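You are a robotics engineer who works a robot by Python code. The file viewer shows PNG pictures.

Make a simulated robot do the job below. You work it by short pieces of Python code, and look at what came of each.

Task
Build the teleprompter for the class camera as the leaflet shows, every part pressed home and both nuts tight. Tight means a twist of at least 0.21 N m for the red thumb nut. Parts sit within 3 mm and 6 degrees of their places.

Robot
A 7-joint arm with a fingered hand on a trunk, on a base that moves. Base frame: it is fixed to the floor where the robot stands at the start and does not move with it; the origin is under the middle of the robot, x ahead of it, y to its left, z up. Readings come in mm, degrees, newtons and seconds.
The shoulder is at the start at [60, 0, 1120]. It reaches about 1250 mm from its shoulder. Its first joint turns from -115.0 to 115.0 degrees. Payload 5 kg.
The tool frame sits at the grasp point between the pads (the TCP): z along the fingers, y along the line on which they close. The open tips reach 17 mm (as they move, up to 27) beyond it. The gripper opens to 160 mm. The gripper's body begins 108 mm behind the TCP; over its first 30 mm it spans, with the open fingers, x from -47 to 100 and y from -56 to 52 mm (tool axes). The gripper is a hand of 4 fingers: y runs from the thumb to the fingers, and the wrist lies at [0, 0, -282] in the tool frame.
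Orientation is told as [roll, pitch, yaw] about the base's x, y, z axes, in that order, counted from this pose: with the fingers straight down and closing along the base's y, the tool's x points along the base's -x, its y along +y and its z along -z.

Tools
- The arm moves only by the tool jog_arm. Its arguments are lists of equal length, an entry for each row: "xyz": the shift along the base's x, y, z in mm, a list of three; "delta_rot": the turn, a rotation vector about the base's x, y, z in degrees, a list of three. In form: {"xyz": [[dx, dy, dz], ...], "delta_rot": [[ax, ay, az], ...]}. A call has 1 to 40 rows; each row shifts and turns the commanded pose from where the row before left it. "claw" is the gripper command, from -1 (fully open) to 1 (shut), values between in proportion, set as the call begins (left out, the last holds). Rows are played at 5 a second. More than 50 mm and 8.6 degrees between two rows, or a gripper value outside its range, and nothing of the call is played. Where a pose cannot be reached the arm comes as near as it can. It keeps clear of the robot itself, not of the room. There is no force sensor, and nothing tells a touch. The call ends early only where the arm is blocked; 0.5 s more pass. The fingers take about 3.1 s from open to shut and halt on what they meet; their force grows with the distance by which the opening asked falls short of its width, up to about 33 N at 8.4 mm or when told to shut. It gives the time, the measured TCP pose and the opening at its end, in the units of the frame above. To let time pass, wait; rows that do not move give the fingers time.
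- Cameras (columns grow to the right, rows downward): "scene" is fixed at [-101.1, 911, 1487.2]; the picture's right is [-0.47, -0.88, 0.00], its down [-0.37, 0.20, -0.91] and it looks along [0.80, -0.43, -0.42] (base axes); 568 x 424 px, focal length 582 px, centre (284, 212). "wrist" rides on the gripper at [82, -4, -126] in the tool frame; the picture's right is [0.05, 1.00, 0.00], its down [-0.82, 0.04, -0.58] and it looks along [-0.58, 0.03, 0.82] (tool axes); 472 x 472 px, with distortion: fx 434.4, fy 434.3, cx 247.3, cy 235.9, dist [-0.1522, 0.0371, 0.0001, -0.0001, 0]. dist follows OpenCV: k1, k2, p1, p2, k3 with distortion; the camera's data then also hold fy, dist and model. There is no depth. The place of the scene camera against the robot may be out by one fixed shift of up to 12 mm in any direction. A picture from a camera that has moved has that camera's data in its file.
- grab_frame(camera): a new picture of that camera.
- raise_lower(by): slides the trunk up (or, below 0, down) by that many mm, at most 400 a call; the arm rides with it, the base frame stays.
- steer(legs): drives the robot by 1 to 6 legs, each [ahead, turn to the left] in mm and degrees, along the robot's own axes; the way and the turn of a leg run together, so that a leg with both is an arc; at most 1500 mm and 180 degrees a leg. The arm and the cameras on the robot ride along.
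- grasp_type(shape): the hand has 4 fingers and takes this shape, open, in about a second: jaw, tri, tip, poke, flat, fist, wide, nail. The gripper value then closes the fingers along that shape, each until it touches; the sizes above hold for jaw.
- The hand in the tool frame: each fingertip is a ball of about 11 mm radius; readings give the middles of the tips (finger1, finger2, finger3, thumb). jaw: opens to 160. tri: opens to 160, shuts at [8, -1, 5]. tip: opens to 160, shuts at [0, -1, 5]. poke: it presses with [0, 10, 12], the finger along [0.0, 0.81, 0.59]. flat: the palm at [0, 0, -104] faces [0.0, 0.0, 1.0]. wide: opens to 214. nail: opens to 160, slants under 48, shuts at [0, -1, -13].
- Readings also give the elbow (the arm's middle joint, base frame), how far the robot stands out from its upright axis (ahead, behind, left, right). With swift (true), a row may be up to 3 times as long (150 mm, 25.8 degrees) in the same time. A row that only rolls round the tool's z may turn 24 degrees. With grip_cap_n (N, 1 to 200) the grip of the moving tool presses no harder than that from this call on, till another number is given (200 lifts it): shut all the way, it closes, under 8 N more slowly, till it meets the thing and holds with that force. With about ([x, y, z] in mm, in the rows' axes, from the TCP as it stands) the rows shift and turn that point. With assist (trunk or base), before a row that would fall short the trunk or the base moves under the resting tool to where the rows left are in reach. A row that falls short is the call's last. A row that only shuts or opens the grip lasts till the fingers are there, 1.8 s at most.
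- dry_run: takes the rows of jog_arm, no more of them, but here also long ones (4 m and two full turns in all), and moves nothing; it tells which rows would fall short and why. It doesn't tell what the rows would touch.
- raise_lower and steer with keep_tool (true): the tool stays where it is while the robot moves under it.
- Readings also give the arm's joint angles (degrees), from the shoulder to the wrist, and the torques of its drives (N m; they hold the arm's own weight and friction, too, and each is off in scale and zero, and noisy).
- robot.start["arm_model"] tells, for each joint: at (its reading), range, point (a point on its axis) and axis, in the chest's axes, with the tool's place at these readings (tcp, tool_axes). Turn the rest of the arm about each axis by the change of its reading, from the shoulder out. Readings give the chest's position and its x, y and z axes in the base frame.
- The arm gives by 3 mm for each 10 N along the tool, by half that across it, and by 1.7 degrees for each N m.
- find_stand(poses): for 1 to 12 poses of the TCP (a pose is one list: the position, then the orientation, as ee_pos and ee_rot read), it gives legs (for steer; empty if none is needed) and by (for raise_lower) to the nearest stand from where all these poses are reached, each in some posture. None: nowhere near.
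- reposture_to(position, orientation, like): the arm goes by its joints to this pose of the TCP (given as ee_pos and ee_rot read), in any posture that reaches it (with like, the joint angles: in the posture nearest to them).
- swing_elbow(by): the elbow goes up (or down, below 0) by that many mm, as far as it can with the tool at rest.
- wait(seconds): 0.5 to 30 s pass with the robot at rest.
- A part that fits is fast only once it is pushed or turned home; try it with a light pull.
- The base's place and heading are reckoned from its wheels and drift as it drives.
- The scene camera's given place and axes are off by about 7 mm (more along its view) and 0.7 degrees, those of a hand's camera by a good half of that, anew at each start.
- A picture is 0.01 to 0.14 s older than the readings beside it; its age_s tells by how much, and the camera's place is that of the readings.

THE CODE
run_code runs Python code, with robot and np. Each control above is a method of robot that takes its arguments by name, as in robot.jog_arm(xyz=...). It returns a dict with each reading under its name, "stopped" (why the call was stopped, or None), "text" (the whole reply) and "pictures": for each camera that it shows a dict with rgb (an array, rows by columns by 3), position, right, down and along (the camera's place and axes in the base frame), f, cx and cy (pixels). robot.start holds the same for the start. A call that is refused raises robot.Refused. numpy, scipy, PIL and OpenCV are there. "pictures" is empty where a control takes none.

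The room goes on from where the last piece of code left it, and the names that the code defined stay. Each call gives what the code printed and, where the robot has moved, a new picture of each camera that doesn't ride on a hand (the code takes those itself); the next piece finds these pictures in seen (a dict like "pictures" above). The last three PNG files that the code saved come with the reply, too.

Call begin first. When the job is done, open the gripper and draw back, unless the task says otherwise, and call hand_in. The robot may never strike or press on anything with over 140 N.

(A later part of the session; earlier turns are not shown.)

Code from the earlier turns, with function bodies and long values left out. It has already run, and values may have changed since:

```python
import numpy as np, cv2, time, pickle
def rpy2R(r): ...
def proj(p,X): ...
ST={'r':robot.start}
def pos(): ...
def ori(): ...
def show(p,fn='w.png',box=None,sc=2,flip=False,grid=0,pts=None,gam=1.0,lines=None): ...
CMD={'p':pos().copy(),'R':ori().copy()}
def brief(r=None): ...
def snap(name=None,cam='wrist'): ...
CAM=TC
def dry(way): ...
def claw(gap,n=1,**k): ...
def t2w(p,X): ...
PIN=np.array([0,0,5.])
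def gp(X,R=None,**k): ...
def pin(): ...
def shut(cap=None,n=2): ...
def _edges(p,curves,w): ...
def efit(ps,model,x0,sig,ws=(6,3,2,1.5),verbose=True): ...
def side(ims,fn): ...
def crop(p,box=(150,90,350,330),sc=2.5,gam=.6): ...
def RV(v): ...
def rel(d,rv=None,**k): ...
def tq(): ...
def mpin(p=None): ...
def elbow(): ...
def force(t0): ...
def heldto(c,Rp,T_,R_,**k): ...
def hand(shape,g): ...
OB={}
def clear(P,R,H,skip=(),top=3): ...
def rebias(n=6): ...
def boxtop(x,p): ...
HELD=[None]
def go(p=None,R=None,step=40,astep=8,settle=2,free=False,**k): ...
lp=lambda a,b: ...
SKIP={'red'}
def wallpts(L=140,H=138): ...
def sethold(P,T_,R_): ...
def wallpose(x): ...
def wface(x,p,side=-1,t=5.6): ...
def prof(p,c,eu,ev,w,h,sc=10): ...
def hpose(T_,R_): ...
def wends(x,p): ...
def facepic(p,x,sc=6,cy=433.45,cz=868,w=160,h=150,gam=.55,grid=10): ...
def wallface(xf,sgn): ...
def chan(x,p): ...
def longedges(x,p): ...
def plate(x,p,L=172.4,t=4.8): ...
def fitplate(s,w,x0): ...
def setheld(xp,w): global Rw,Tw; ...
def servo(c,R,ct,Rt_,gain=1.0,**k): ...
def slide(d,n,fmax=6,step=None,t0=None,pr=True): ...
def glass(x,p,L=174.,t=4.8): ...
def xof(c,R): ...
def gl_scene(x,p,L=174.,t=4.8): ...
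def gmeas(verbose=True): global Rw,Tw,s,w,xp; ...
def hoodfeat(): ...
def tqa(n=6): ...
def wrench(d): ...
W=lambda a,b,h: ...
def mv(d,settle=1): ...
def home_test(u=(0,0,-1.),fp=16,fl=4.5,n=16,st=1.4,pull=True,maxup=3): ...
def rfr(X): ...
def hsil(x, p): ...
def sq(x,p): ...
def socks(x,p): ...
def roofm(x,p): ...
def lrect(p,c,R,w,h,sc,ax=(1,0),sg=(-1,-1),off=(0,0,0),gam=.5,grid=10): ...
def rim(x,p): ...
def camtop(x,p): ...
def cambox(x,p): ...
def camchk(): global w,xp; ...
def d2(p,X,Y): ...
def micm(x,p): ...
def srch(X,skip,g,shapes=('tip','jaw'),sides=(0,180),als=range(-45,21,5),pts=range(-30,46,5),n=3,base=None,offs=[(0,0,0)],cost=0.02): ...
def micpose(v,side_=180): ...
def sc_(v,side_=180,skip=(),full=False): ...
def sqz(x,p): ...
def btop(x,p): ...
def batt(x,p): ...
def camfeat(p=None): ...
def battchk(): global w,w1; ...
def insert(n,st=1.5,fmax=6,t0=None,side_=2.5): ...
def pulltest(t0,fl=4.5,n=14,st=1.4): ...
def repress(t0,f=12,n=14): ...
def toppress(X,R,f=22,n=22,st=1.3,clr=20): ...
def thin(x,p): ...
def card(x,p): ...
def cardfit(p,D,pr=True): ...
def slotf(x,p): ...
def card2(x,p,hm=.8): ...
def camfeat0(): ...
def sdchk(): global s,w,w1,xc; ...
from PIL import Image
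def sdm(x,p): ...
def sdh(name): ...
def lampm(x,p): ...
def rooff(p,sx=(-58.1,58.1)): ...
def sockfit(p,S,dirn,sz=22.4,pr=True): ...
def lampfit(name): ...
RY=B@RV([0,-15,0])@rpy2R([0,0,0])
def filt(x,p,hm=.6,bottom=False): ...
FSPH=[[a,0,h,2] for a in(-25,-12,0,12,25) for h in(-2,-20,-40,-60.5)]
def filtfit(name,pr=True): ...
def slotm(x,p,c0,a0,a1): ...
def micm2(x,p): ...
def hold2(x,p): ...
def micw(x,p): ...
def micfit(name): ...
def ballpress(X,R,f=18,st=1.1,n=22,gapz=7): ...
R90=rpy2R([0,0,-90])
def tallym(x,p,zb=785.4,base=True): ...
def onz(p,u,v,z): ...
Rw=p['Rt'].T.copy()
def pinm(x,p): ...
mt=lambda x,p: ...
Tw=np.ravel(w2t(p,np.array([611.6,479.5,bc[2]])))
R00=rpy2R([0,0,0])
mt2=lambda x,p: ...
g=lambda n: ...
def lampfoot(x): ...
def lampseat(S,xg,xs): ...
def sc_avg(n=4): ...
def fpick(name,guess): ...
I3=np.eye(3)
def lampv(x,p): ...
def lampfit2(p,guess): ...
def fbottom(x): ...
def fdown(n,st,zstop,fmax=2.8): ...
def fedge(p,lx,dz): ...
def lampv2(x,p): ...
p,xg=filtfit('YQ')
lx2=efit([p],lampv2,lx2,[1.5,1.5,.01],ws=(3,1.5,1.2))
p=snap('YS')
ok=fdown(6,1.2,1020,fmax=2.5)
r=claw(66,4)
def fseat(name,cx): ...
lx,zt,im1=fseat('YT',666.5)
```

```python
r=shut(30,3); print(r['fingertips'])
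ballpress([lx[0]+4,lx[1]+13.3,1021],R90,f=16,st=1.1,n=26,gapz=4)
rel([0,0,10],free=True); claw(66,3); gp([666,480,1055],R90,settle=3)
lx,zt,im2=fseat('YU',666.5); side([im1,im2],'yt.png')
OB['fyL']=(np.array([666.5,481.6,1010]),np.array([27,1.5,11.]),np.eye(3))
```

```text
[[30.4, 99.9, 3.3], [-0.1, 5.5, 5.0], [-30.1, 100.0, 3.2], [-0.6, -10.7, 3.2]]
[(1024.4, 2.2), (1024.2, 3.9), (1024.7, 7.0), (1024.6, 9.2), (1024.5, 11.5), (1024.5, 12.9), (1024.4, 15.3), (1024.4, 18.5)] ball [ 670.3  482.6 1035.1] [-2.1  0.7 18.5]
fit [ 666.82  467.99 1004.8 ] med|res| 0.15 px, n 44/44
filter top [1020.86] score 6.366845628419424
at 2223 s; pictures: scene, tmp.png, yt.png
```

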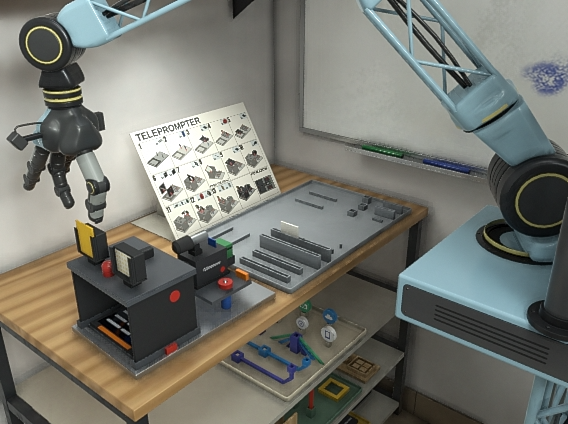

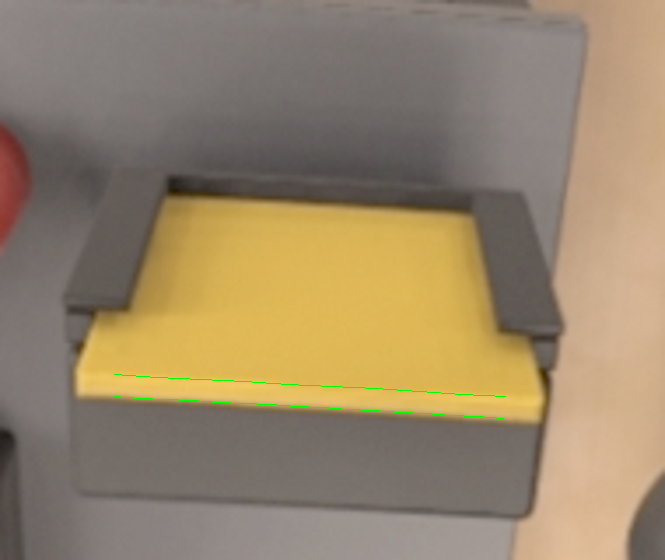

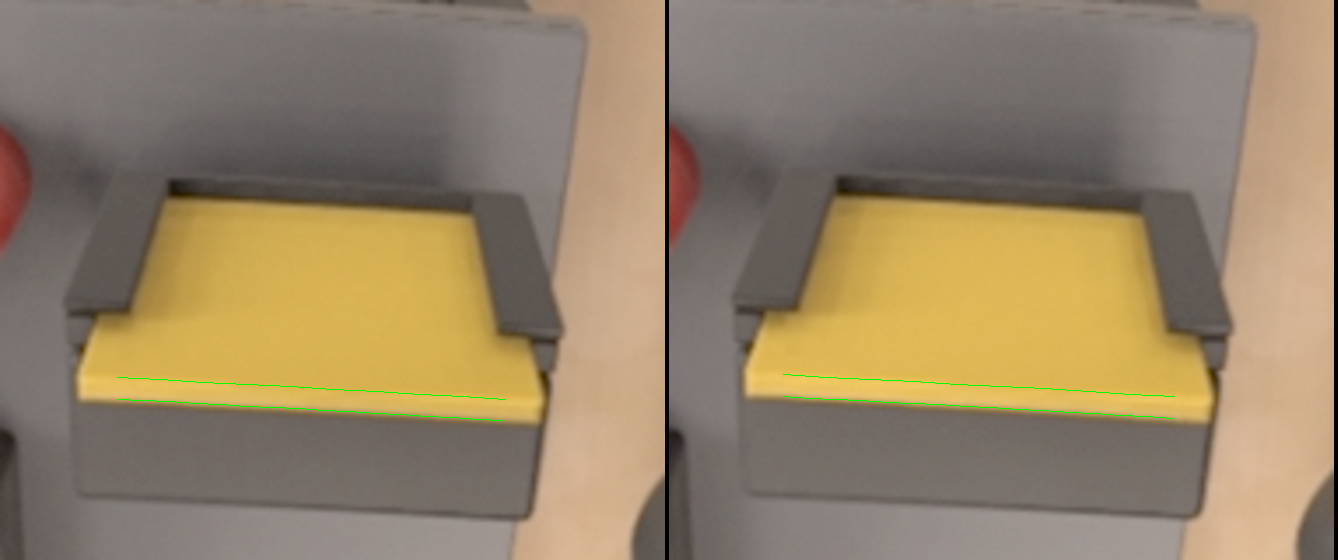

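```python
gp([660,380,1070],R90); gp([640,120,1000],RY); gp([629,-28,895],RY,settle=3)
p,xf=fpick('WA',[630,-35.3,848.4])
SKIP.add('fw'); m=mpin(); rel(np.array([xf[0]+.7,xf[1],858])-m,step=12); m=mpin(); rel(np.array([xf[0]+.7,xf[1]-.5,842.5])-m,step=6); print(mpin())
p2,xf2=fpick('WB',xf[:3])
show(p,'wa.png',box=(140,60,340,220),sc=4,gam=1,lines=[proj(p,C) for C in filt(xf,p,.42)])
show(p2,'wb.png',box=(120,120,360,300),sc=4,gam=1,lines=[proj(p2,C) for C in filt(xf2,p2,.42)])
```

```text
score 5.5 [629.58 -36.02 848.38   2.95  -0.75   0.05]
[630.   -36.12 843.16]
score 16.5 [629.6  -35.8  845.33   3.3    1.12  -0.03]
at 2231 s; pictures: scene, wa.png, wb.png
```

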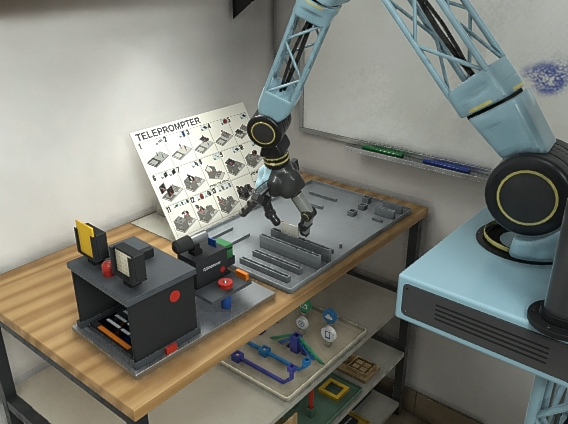

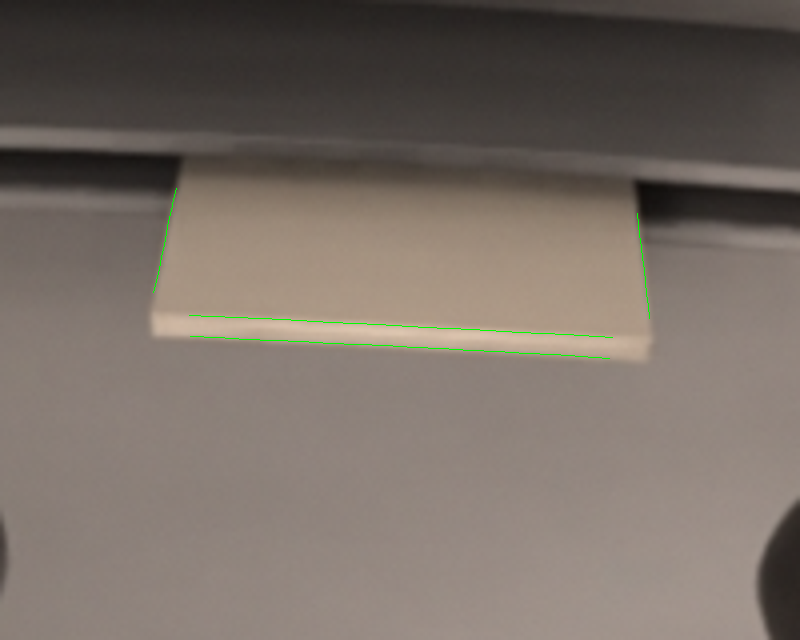

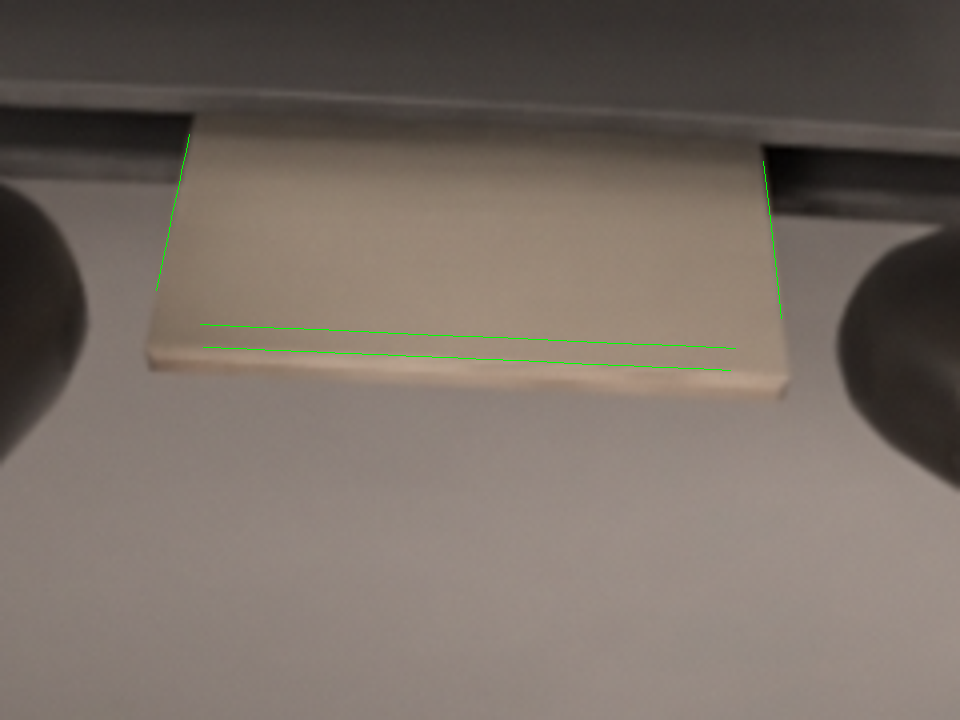

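```python
rel([0.3,0,-1.0],free=True); t0=tq(); r=shut(7,4); r=shut(16,3); print(r['finger_gap'],r['fingertips'],force(t0)[:3],mpin())
p=snap('WC'); xg=efit([p],lambda x,p:filt(x,p,.42),xf,[.7,.7,.4,1.5,1,1],ws=(2,1.5,1.2)); setheld(xg,p)
for i in range(7):
    mv([0,0,6]); f=force(t0); assert f[2]>-6
OB.pop('fw'); SKIP.clear(); rel([0,0,20],free=True); mv([0,0,0],1)
sethold(FSPH,Tw,Rw); p=snap('WD'); print(ST['r']['fingertips'])
show(p,'wd.png',box=(120,60,360,260),sc=4,gam=.8,lines=[proj(p,C) for C in filt(xof(np.ravel(t2w(p,Tw)),p['Rt']@Rw),p,.95,True)])
heldto([600,100,1060],I3,Tw,Rw); heldto([552,380,1110],I3,Tw,Rw); heldto([549,480,1090],I3,Tw,Rw,settle=3)
p,xg=filtfit('WE'); lx=lampfit2(p,[550.3,468.6,1004.8])
show(p,'we.png',sc=2,gam=.7,lines=[proj(p,C) for C in filt(xg,p,.95,True)+lampv(lx,p)])
```

```text
48.4 [[30.5, 95.4, 4.0], [-0.8, 35.0, 5.3], [-29.5, 95.1, 4.3], [0.0, -36.7, 4.5]] [ 0.19 -0.51 -0.16] [630.36 -36.18 841.98]
fit [629.53 -36.05 848.25   5.44   1.18   0.08] med|res| 0.38 px, n 39/46
held [-1.45 -0.83 -1.1 ] [-163.93    0.63   87.61]
[[30.5, 95.4, 4.0], [-0.8, 35.0, 5.3], [-29.5, 95.1, 4.3], [0.0, -36.7, 4.5]]
score 13.9 [ 549.54  481.82 1088.69   -2.57   -1.16    0.64] bottom [ 548.79  480.59 1026.2 ]
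lamp [ 550.45  467.7  1004.81]
at 2246 s; pictures: scene, wd.png, we.png
```

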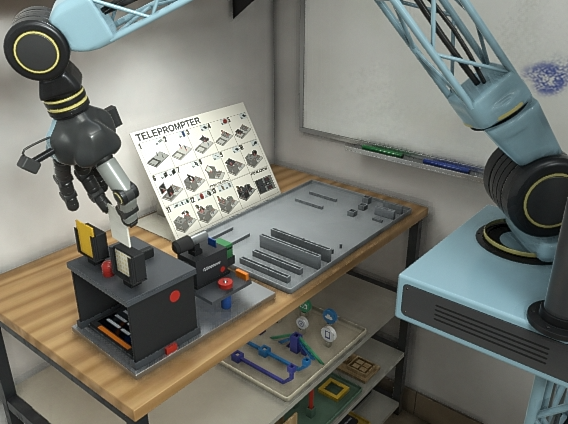

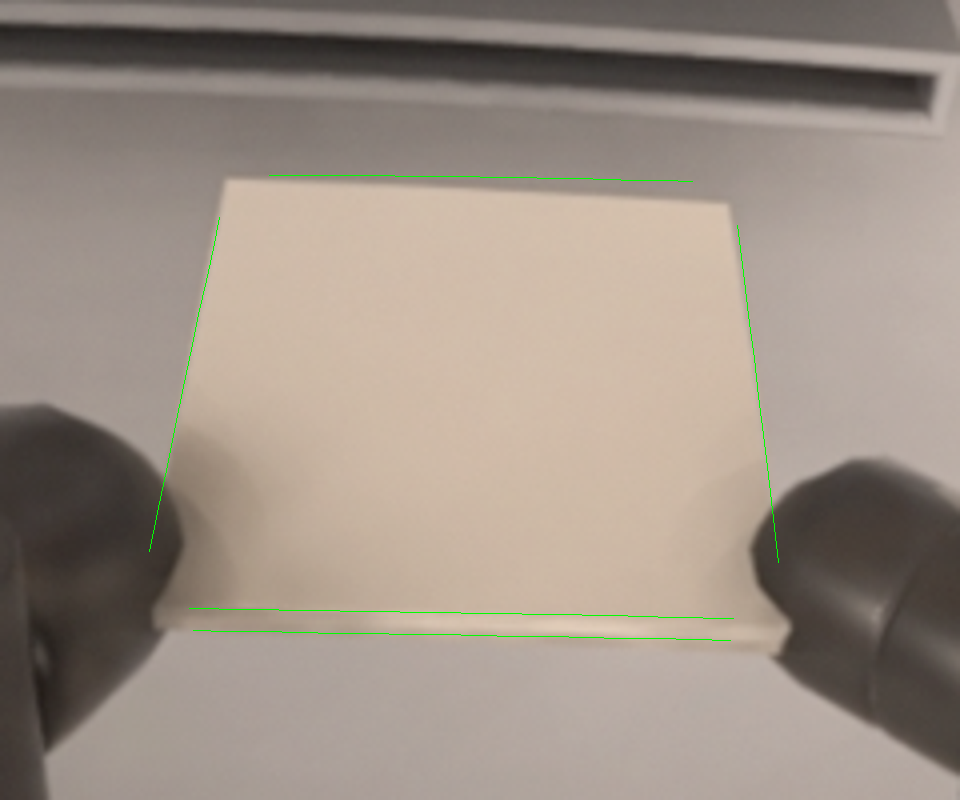

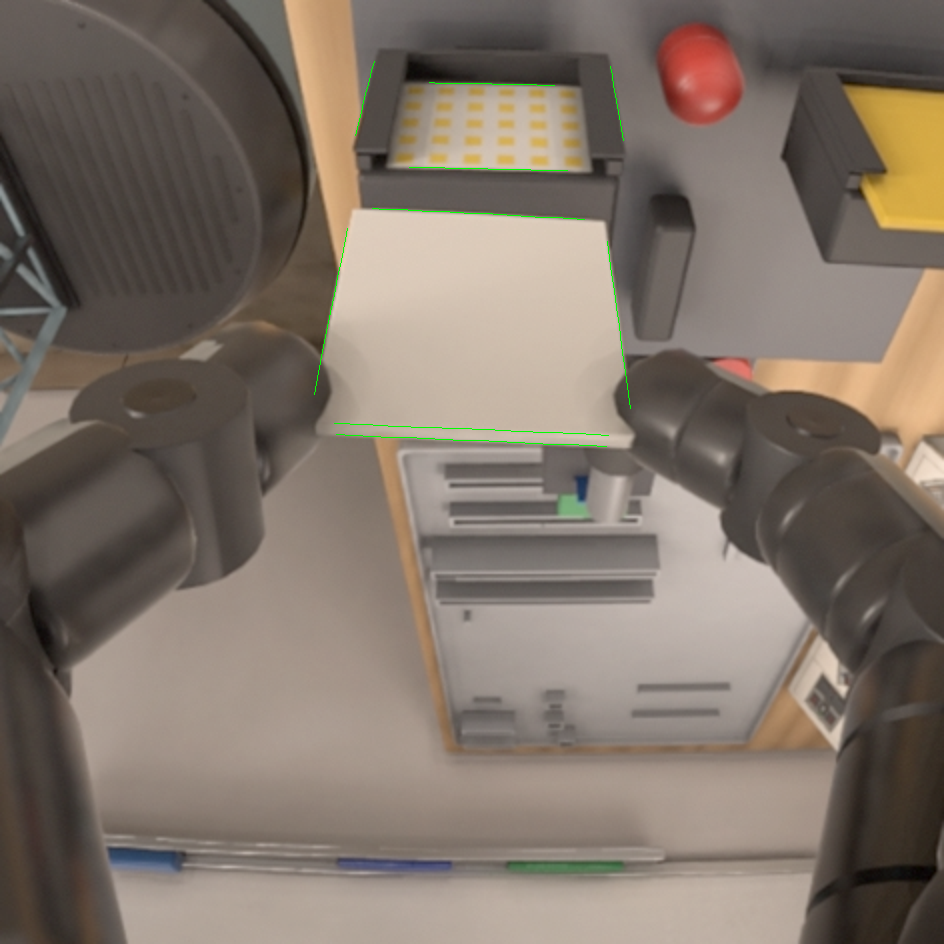

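```python
setheld(xg,p); Rl2=RV([2.3,0,0]); b,c,Rc=fbottom(xg)
Rk=Rl2@Rw.T; Pk=np.array([550.4,481.8,1024.5])-Rk@Tw
for g_ in(49,66): print(clear(Pk,Rk,hand('tip',g_),{'L2'},3))
servo(c,Rc,np.array([lx[0],lx[1]+13.6,lx[2]+62.5+14]),Rl2,step=8)
p,xg=filtfit('WF'); setheld(xg,p); lx=lampfit2(p,lx); b,c,Rc=fbottom(xg)
servo(c,Rc,np.array([lx[0],lx[1]+13.6,lx[2]+62.5+7]),Rl2,step=5)
p,xg=filtfit('WG'); lx=efit([p],lampv2,lx,[1.5,1.5,.01],ws=(3,1.5,1.2)); b,c,Rc=fbottom(xg); print('err',b-lx-[0,16.1,0])
Image.fromarray(lrect(p,np.array(lx),I3,76,24,14,ax=(0,1),sg=(1,-1),grid=2,gam=.6,off=(0,12,0))).save('wg.png')
```

```text
held [-1.26 -0.5  -2.32] [-164.94   -0.64   90.14]
[(np.float64(10.9), 'L1', 'f3idle'), (np.float64(17.0), 'fyL', 'f3idle'), (np.float64(42.1), 'tally', 'f2')]
[(np.float64(10.9), 'L1', 'f3idle'), (np.float64(17.0), 'fyL', 'f3idle'), (np.float64(41.0), 'tally', 'f2')]
score 15.2 [ 551.22  482.54 1081.47    0.14    2.41    0.03] bottom [ 551.18  485.17 1019.02]
held [-1.23 -0.61 -2.34] [-164.97   -0.43   90.14]
lamp [ 550.42  469.12 1005.1 ]
score 16.3 [ 550.48  481.77 1075.08   -0.24    2.19    0.29] bottom [ 550.17  484.16 1012.62]
fit [ 550.02  468.62 1005.09] med|res| 0.07 px, n 32/32
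err [ 0.15 -0.56  7.53]
at 2248 s; pictures: scene, wg.png
```

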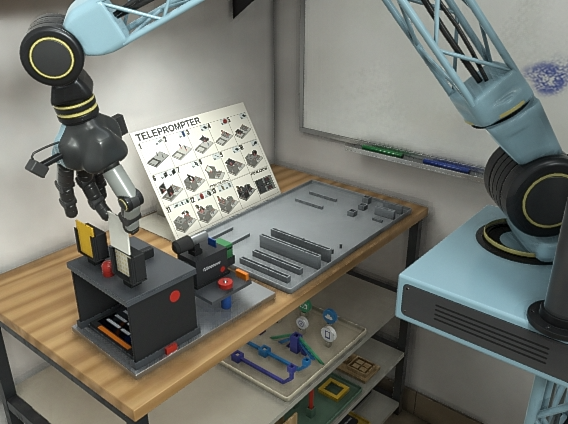

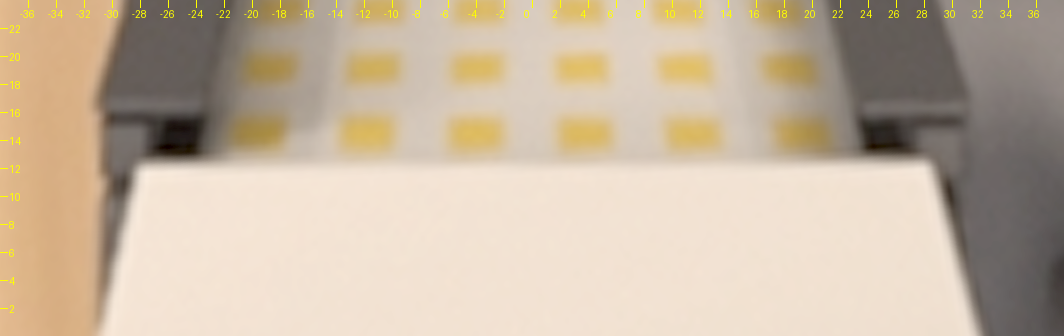

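```python
mv([-.1,-1.0,0]); t0=tq()
ok=fdown(14,1.2,1060)
p=snap('WH'); lx2=efit([p],lampv2,lx,[1.5,1.5,.01],ws=(3,1.5,1.2))
Image.fromarray(lrect(p,np.array(lx2),I3,76,34,14,ax=(0,1),sg=(1,-1),grid=2,gam=.6,off=(0,14,0))).save('wh.png'); print(ok)
```

```text
[ 550.6  481.3 1072.3] bottom 1009.8 [ 0.2 -0.2  0.5]
[ 550.2  480.5 1072.5] bottom 1010.0 [-0.1 -0.3 -0.4]
[ 550.2  482.9 1071.8] bottom 1009.3 [ 0.4 -0.3 -0.7]
[ 549.9  481.6 1070.3] bottom 1007.8 [ 0.6 -0.1 -1.1]
[ 550.4  481.1 1069.3] bottom 1006.8 [ 0.  -0.8 -0.6]
[ 549.9  480.1 1066.6] bottom 1004.1 [ 0.  -0.5 -1. ]
[ 550.1  480.6 1066.1] bottom 1003.6 [-0.2 -0.1 -0.7]
[ 550.   481.6 1065.1] bottom 1002.6 [ 0.6 -0.8 -0.1]
[ 550.4  481.8 1064. ] bottom 1001.5 [ 0.6  0.1 -0.7]
[ 549.4  481.3 1062.9] bottom 1000.4 [ 0.3 -0.3  0.4]
[ 550.8  482.  1062.2] bottom 999.7 [ 0.4 -0.7  0.2]
[ 550.7  481.  1059.4] bottom 996.9 [ 0.1 -0.1 -0.4]
fit [ 550.47  468.42 1005.09] med|res| 0.08 px, n 32/32
True
at 2256 s; pictures: scene, wh.png
```

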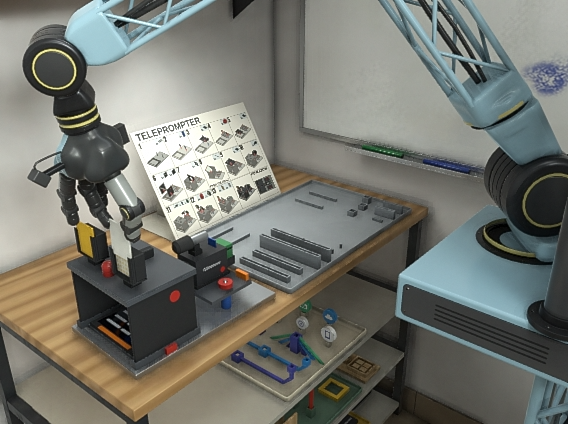

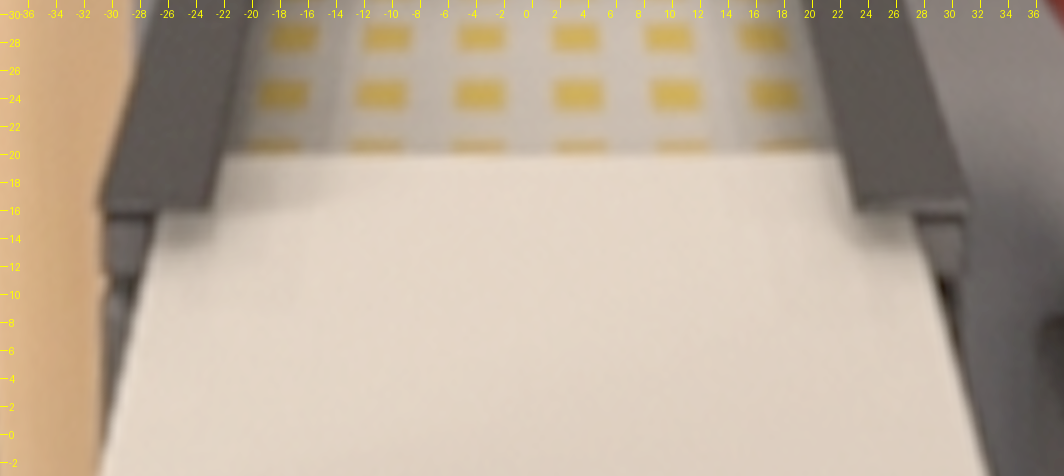

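```python
ok=fdown(16,2.4,1029,fmax=4); assert ok
ok=fdown(6,1.2,1020,fmax=2.5); mv([0,0,1.5],1)
r=claw(66,4); print(r['finger_gap'],r['fingertips']); HELD[0]=None
assert r['fingertips'][1][1]>40 and r['fingertips'][3][1]<-41
rel([0,0,36],free=True,step=10); gp([550,480,1055],R90,settle=3)
lx,zt,im1=fseat('WI',550.3)
r=shut(30,3); tp=np.array(r['fingertips'][1]); X=np.array([lx[0]+6,lx[1]+13.3,1022.5])
print(clear(X+[0,0,10.7]-R90@tp,R90,hand('tip',0),{'L2'},3))
ballpress(X,R90,f=16,st=1.1,n=26,gapz=5)
rel([0,0,10],free=True); claw(66,3); gp([550,480,1055],R90,settle=3)
lx,zt,im2=fseat('WJ',550.3); side([im1,im2],'wj.png')
OB['fwL']=(np.array([550.3,481.6,1010]),np.array([27,1.5,11.]),np.eye(3))
```

```text
[ 550.7  480.6 1057.7] bottom 995.2 [-0.1 -0.6 -0.8]
[ 549.1  481.6 1055.7] bottom 993.2 [ 0.4 -0.7 -0.8]
[ 549.9  481.7 1052.3] bottom 989.8 [ 0.6 -0.2 -0.1]
[ 550.   481.  1050.4] bottom 987.9 [0.3 0.1 0.3]
[ 549.8  481.8 1047.7] bottom 985.2 [ 0.3 -0.3 -0.4]
[ 549.8  481.7 1046.5] bottom 984.0 [ 0.3 -0.3  0.1]
[ 550.2  481.8 1042.2] bottom 979.7 [-0.1 -0.3 -0.4]
[ 550.   481.6 1040.4] bottom 977.9 [ 0.7 -0.1  0.4]
[ 549.   481.5 1039. ] bottom 976.5 [0.6 0.2 0.4]
[ 550.1  480.9 1036.3] bottom 973.8 [ 0.8  0.7 -0.3]
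[ 550.8  480.8 1033.4] bottom 970.9 [ 0.6  0.  -0.1]
[ 550.4  481.5 1030.2] bottom 967.7 [0.3 0.6 0.8]
[ 549.9  481.3 1028.3] bottom 965.8 [0.3 0.2 0.2]
[ 549.8  482.3 1027.5] bottom 965.0 [ 0.5 -0.2 -0. ]
[ 550.7  482.  1026.9] bottom 964.4 [0.3 0.1 0. ]
[ 550.   481.7 1026.1] bottom 963.6 [ 0.4 -0.  -0.6]
[ 549.4  481.9 1024.6] bottom 962.1 [1.2 1.6 1.7]
[ 549.8  481.8 1024.2] bottom 961.7 [-0.1  1.1  2.3]
[ 550.4  481.6 1023. ] bottom 960.5 [0.8 0.5 5.1]
66.7 [[30.2, 123.9, -16.3], [0.2, 43.7, 5.6], [-29.0, 124.8, -14.4], [-0.2, -45.8, 3.8]]
fit [ 550.31  468.03 1004.8 ] med|res| 0.19 px, n 44/44
filter top [1021.26] score 8.021204352883899
[(np.float64(20.0), 'L1', 'f3idle'), (np.float64(20.9), 'fyL', 'f3idle'), (np.float64(64.8), 'tally', 'f3idle')]
[(1026.8, 1.4), (1027.0, 1.5), (1024.8, 2.6), (1023.3, 3.2), (1023.2, 5.6), (1023.1, 7.0), (1023.0, 10.1), (1023.0, 12.4), (1022.9, 14.8), (1022.8, 17.4)] ball [ 556.5  481.3 1033.5] [-0.8  0.8 17.4]
fit [ 550.29  468.57 1004.8 ] med|res| 0.13 px, n 43/44
filter top [1020.91] score 8.221875238627586
at 2288 s; pictures: scene, tmp.png, wj.png
```

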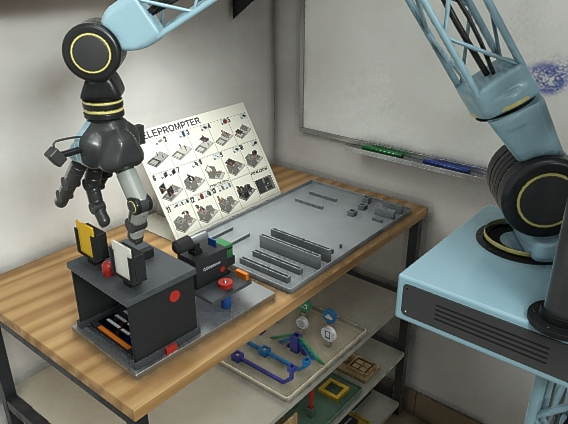

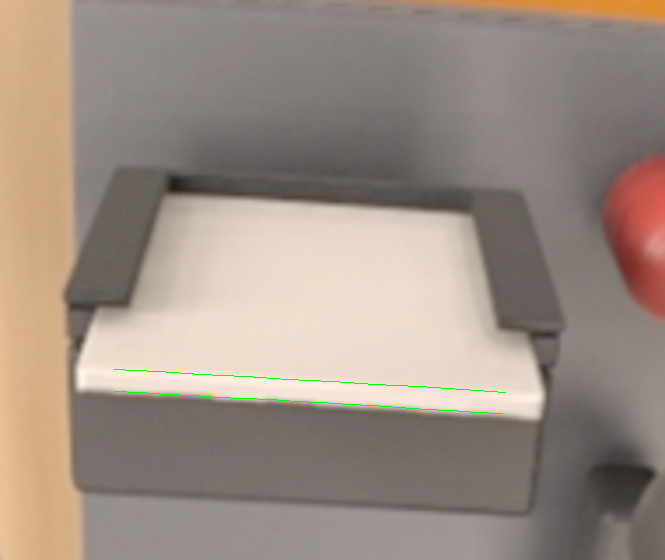

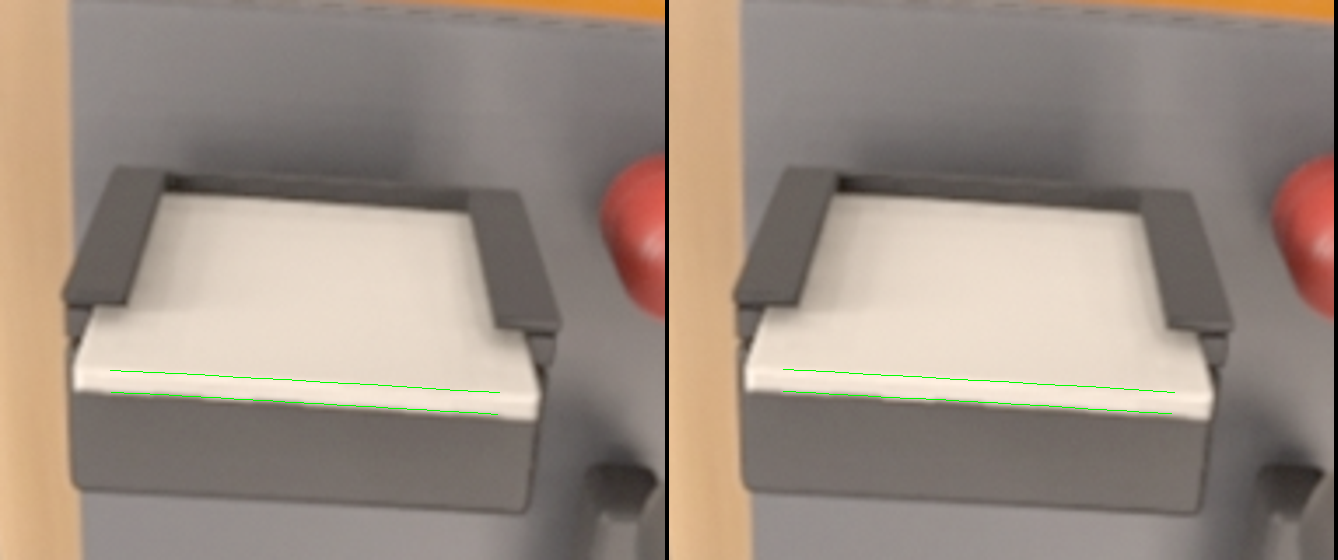

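```python
Rf=RV([-35,0,0])@R90
cam=np.array([608,760,1085.]); dry([(cam-Rf@CAM,Rf)])
gp([580,560,1060],R90); go(cam-Rf@CAM,Rf,settle=3); p=snap('ZA'); print(mpin())
claw(150,8); p=snap('ZB'); show(p,'za.png',sc=2.2,gam=.55,flip=True)
```

```text
would fall short: row 1 (row 1: joint 6 at its end (1 is at the shoulder); short by 5.0 mm and 1.0 degrees; the last pose is in reach with the trunk moved by 50.0 mm; with assist the robot looks for a place from which the rows are in reach)
fingertips at the last pose, as now bent (base frame): [[903.0, 953.0, 1020.0], [839.0, 892.0, 1020.0], [920.0, 907.0, 1054.0], [755.0, 863.0, 1023.0]]
STOPPED None
time: 2290.3
ee_pos: [797.0, 876.9, 1027.7]
ee_rot: [-0.2, -32.9, -70.3]
finger_gap: 65.7
shape: tip
fingertips: [[30.2, 124.3, -14.5], [0.3, 43.4, 6.9], [-29.8, 123.2, -13.4], [-0.1, -45.8, 3.8]]
joint angles: [-51.8, 71.9, 1.4, 19.7, -21.6, 115.0, 50.3]
joint torques: [-1.88, -55.03, -2.47, -21.69, -1.27, 0.99, -0.12]
elbow: [618.4, 580.4, 1232.9]
out of reach, approached as far as the arm can: row 5 (row 5: joint 6 at its end (1 is at the shoulder); short by 4.0 mm and 2.0 degrees)
joints allow a turn about the tool's z of: [120.0, -220.0]
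trunk travel left (down, up): [-474.0, 516.0]
robot x, y, heading: [430.7, 86.1, 21.9]
stands out: [777.0, 310.0, 816.0, 350.0]
chest position: [427.1, 87.6, 1118.6]
chest axes: [[0.9286, 0.3712, 0.0003], [-0.3712, 0.9286, 0.0003], [-0.0001, -0.0003, 1.0]]
Traceback (most recent call last):
  File "code325", line 3, in <module>
    gp([580,560,1060],R90); go(cam-Rf@CAM,Rf,settle=3); p=snap('ZA'); print(mpin())
                            ~~^^^^^^^^^^^^^^^^^^^^^^^^
  File "code106", line 29, in go
    r=jog(x,a,**k)
  File "code71", line 10, in jog
    r=_jog(xyz[i:j],rot[i:j],**k); i=j
  File "code20", line 11, in jog
    if not ok: raise Halt('move ended short')
               ^^^^^^^^^^^^^^^^^^^^^^^^^^^^^^
Halt: move ended short
at 2290 s; pictures: scene
```

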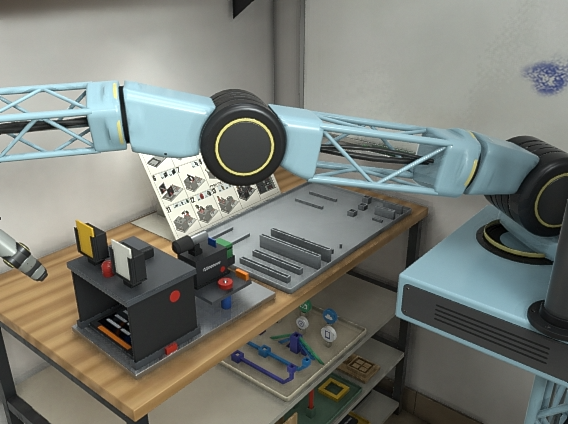

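```python
print(brief(),CMD['p'])
p=snap('ZA'); show(p,'za.png',sc=2.2,gam=.55,flip=True)
```

```text
t 2290.3 pos [ 608.18  624.23 1027.7 ] rpy [ -0.2 -32.9 -89.7] gap 65.7 err [0. 0. 0.] [0. 0. 0.] 
None [ 608.18  624.23 1027.7 ]
at 2290 s; pictures: za.png
```

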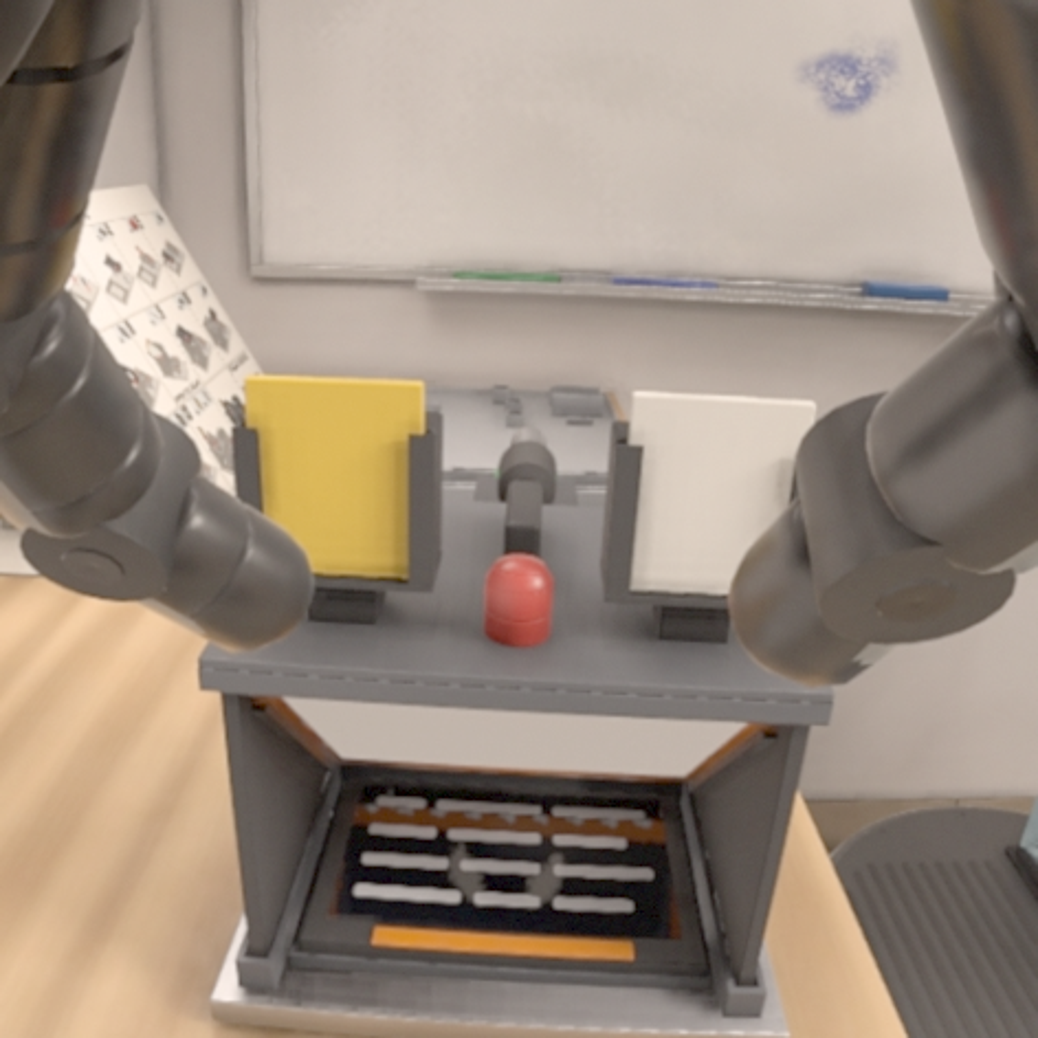

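```python
gp([590,560,1065],R90); print(brief()); rebias(4)
gp([660,463,1060],R90); r=shut(30,3); tp=np.array(r['fingertips'][1])
X=np.array([666.5+6,463.8,1006.5]); print(clear(X+[0,0,10.7]-R90@tp,R90,hand('tip',0),{'L1'},3))
SKIP.add('L1')
gp(X+[-6,0,40],R90); m=mpin(); print(m); rel([0,463.8-m[1],0],free=True); CMDb=mpin()-pin(); print(CMDb)
def ballpress(X,R,f=18,st=1.1,n=22,gapz=7):
    tp=np.array(ST['r']['fingertips'][1]); X=np.array(X,float)
    ball=lambda:pos()+(ori() if np.shape(ori())==(3,3) else rpy2R(ori()))@tp
    go(X+[0,0,10.7+gapz+28]-R@tp,R,step=15); b=ball()
    rel([X[0]-b[0],X[1]-b[1],X[2]+10.7+gapz+10-b[2]],step=8); b=ball()
    rel([(X[0]-b[0])*.6,(X[1]-b[1])*.6,X[2]+10.7+gapz-b[2]],free=True,step=4); t0=tq(); out=[]
    for i in range(n):
        mv([0,0,-st]); F=force(t0); b=ball(); out.append((round(float(b[2]-10.7),1),round(float(F[2]),1)))
        if F[2]>f or np.hypot(F[0],F[1])>8: break
    print(out,'ball',b.round(1),F[:3].round(1)); mv([0,0,0],2); mv([0,0,i*st*.5]); mv([0,0,i*st*.5+6]); rel([0,0,25],free=True,step=12)
ballpress(X,R90,f=23,st=1.3,gapz=5); SKIP.clear()
Rp90=rpy2R([0,0,90]); dry([(np.array([608,463,1090]),R00),(np.array([556,463,1080]),Rp90),(np.array([556,463,1020]),Rp90)])
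```

```text
t 2292.3 pos [ 589.51  561.89 1070.7 ] rpy [ -0.1  -0.4 -89.9] gap 65.7 err [-0.49  1.89  0.7 ] [-0.4  0.1  0.1] 
None
bias [0.55 0.27 0.07] [-0.4   0.05  0.1 ]
[(np.float64(4.3), 'fyL', 'thumb'), (np.float64(49.3), 'fwL', 'thumb'), (np.float64(51.5), 'tally', 'thumb')]
[ 666.82  464.22 1047.23]
[0.4  1.08 0.63]
[(1008.9, 1.8), (1008.7, 4.2), (1008.7, 5.4), (1008.6, 7.5), (1008.6, 10.2), (1008.5, 15.3), (1008.5, 17.9), (1008.4, 22.9), (1009.3, 24.4)] ball [ 670.7  463.8 1020. ] [ 0.  -0.1 24.4]
every row is in reach
fingertips at the last pose, as now bent (base frame): [[721.0, 648.0, 1015.0], [795.0, 706.0, 1014.0], [702.0, 705.0, 1015.0], [810.0, 711.0, 1017.0]]
at 2312 s; pictures: scene
```

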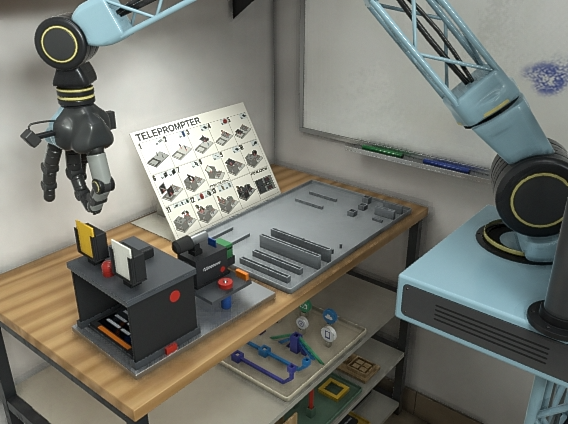

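```python
gp([690,420,1060],R90)
X=np.array([699.,420,939.5]); print(clear(X+[0,0,10.7]-R90@tp,R90,hand('tip',0),{'roof','blue'},3)); SKIP.update({'roof','blue','back'})
ballpress(X,R90,f=30,st=1.6,n=26,gapz=6); SKIP.clear()
gp([690,415,1085],R90); gp([608,420,1090],R00); gp([556,440,1085],Rp90); print(elbow())
X=np.array([550.3-6,463.8,1006.5]); print(clear(X+[0,0,10.7]-Rp90@tp,Rp90,hand('tip',0),{'L2'},3)); SKIP.add('L2')
ballpress(X,Rp90,f=23,st=1.3,gapz=6); SKIP.clear()
gp([535,420,1060],Rp90)
X=np.array([518.,420,939.5]); print(clear(X+[0,0,10.7]-Rp90@tp,Rp90,hand('tip',0),{'roof','red'},3)); SKIP.update({'roof','red','back'})
ballpress(X,Rp90,f=30,st=1.6,n=26,gapz=6); SKIP.clear()
```

```text
[(np.float64(21.2), 'L1', 'thumb'), (np.float64(25.3), 'sockF', 'thumb'), (np.float64(34.1), 'back', 'thumb')]
[(942.4, -0.5), (940.9, 0.5), (940.8, 2.9), (940.9, 7.9), (940.8, 9.8), (940.8, 14.5), (940.8, 20.4), (940.7, 22.4), (940.7, 26.7), (940.6, 28.9), (940.5, 33.9)] ball [698.9 419.4 951.2] [-0.2 -3.3 33.9]
[ 351.46   53.92 1523.7 ]
[(np.float64(3.1), 'fwL', 'thumb'), (np.float64(49.0), 'fyL', 'thumb'), (np.float64(51.5), 'tally', 'thumb')]
[(1011.7, 0.9), (1010.9, 0.7), (1010.3, 0.5), (1008.5, 5.2), (1008.4, 6.1), (1008.4, 9.4), (1008.3, 12.1), (1008.3, 19.7), (1008.2, 21.1), (1008.0, 21.9), (1007.9, 25.3)] ball [ 543.7  464.3 1018.6] [ 0.5 -1.6 25.3]
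[(np.float64(20.0), 'L2', 'thumb'), (np.float64(24.1), 'sockN', 'thumb'), (np.float64(35.2), 'back', 'thumb')]
[(943.6, -0.3), (940.6, -0.3), (940.6, 3.3), (940.5, 7.3), (940.4, 9.6), (940.4, 14.9), (940.3, 23.1), (940.3, 24.5), (940.1, 32.4)] ball [518.5 420.8 950.8] [ 1.2 -5.6 32.4]
at 2359 s; pictures: scene
```

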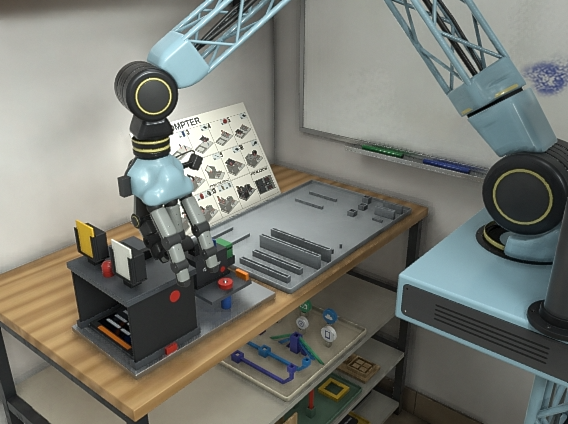

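```python
gp([560,405,1060],Rp90); gp([612,405,1045],Rp90)
X=np.array([608.3-3,408,959.]); print(clear(X+[0,0,10.7]-Rp90@tp,Rp90,hand('tip',0),{'roofH'},3)); SKIP.add('roofH')
ballpress(X,Rp90,f=32,st=1.5,n=26,gapz=6); SKIP.clear()
gp([610,380,1040],Rp90); gp([608,205,1000],Rp90); claw(50,4)
X=np.array([608.6,204.5,886]); print(clear(X-Rp90@PIN,Rp90,hand('tip',50),{'batt'},4))
gp([608,203,950],Rp90,settle=3); p=snap('BA')
xb3=efit([p],boxtop,[608.6,207.3,895.6,38,22,.5],[1.5,1.5,.01,1,1,.5],ws=(3,2,1.5))
show(p,'ba.png',sc=2,gam=.6,lines=[proj(p,C) for C in boxtop(xb3,p)])
```

```text
[(np.float64(6.9), 'L2', 'f3idle'), (np.float64(20.2), 'roof', 'f2'), (np.float64(25.8), 'sockN', 'f3idle')]
[(964.5, 2.5), (963.1, 3.4), (962.0, 3.5), (961.5, 6.6), (961.4, 7.9), (961.3, 12.3), (961.2, 14.9), (961.0, 19.8), (960.3, 24.1), (960.2, 26.3), (959.9, 31.4), (958.6, 33.4)] ball [604.3 408.7 969.3] [-3.5 -3.7 33.4]
[(np.float64(6.6), 'cam', 'thumb'), (np.float64(11.7), 'camB', 'f2'), (np.float64(24.6), 'nutN', 'f3idle'), (np.float64(28.6), 'plat', 'f2')]
fit [608.4  207.   895.6   38.7   24.55   0.7 ] med|res| 0.13 px, n 48/48
at 2379 s; pictures: scene, ba.png
```

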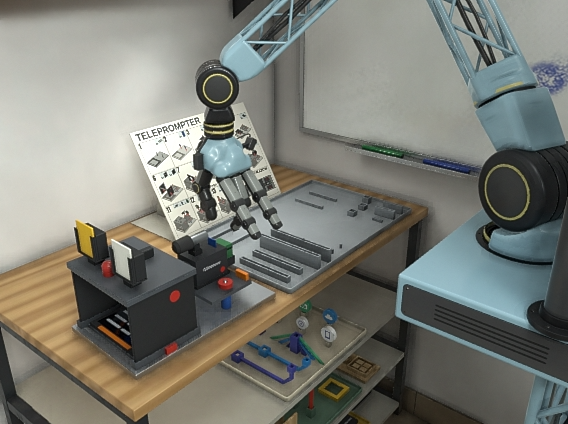

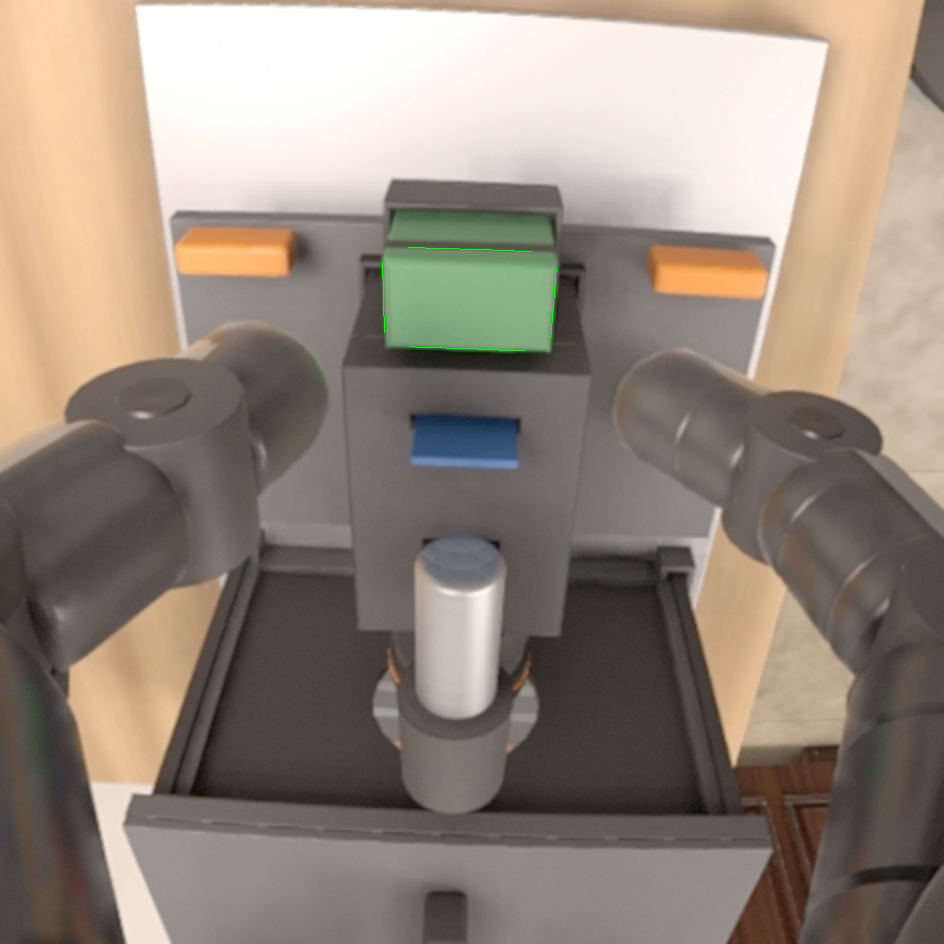

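```python
SKIP.add('batt'); m=mpin(); rel(np.array([607.6,205,905])-m,step=12); m=mpin(); rel(np.array([607.6,205,886])-m,step=6); print(mpin())
t0=tq(); r=shut(10,3); r=shut(25,3); print(r['finger_gap'],r['fingertips'],force(t0)[:3])
for j in range(3):
    f=force(t0)
    if abs(f[1])>1.8 or abs(f[0])>1.8: mv([np.clip(f[0]*.25,-1,1),np.clip(f[1]*.25,-1,1),0],2); print('side',force(t0)[:3].round(1))
SB=sc_avg(); pb=snap('BB'); z0=mpin()[2]; print(force(t0)[:3])
for j in range(7):
    mv([0,0,.6],2); f=force(t0); d=mpin()[2]-z0; print(round(d,1),f[:3].round(1))
    if f[2]<-3.3 or d>2.5: break
SA=sc_avg(); pa=snap('BC'); Dd=np.clip(128+(SA-SB)*4,0,255); Image.fromarray(cv2.resize(Dd[190:330,140:300].astype(np.uint8),None,fx=5,fy=5,interpolation=cv2.INTER_CUBIC)).save('bb.png')
side([crop(pb,(130,60,370,330),2.6),crop(pa,(130,60,370,330),2.6)],'bc.png')
mv([0,0,-.6*(j+1)],2); print(force(t0)[:3])
```

```text
[606.87 205.44 885.96]
33.2 [[29.7, 94.8, 4.2], [-0.2, 26.1, 5.2], [-29.5, 95.1, 4.6], [0.0, -28.0, 4.4]] [ 0.89 -0.15 -2.24]
[ 0.89 -0.15 -2.24]
-0.0 [ 0.4  0.1 -1.2]
0.2 [-0.7 -0.4 -6. ]
[-0.3  -0.11 -0.62]
at 2387 s; pictures: scene, bb.png, bc.png
```

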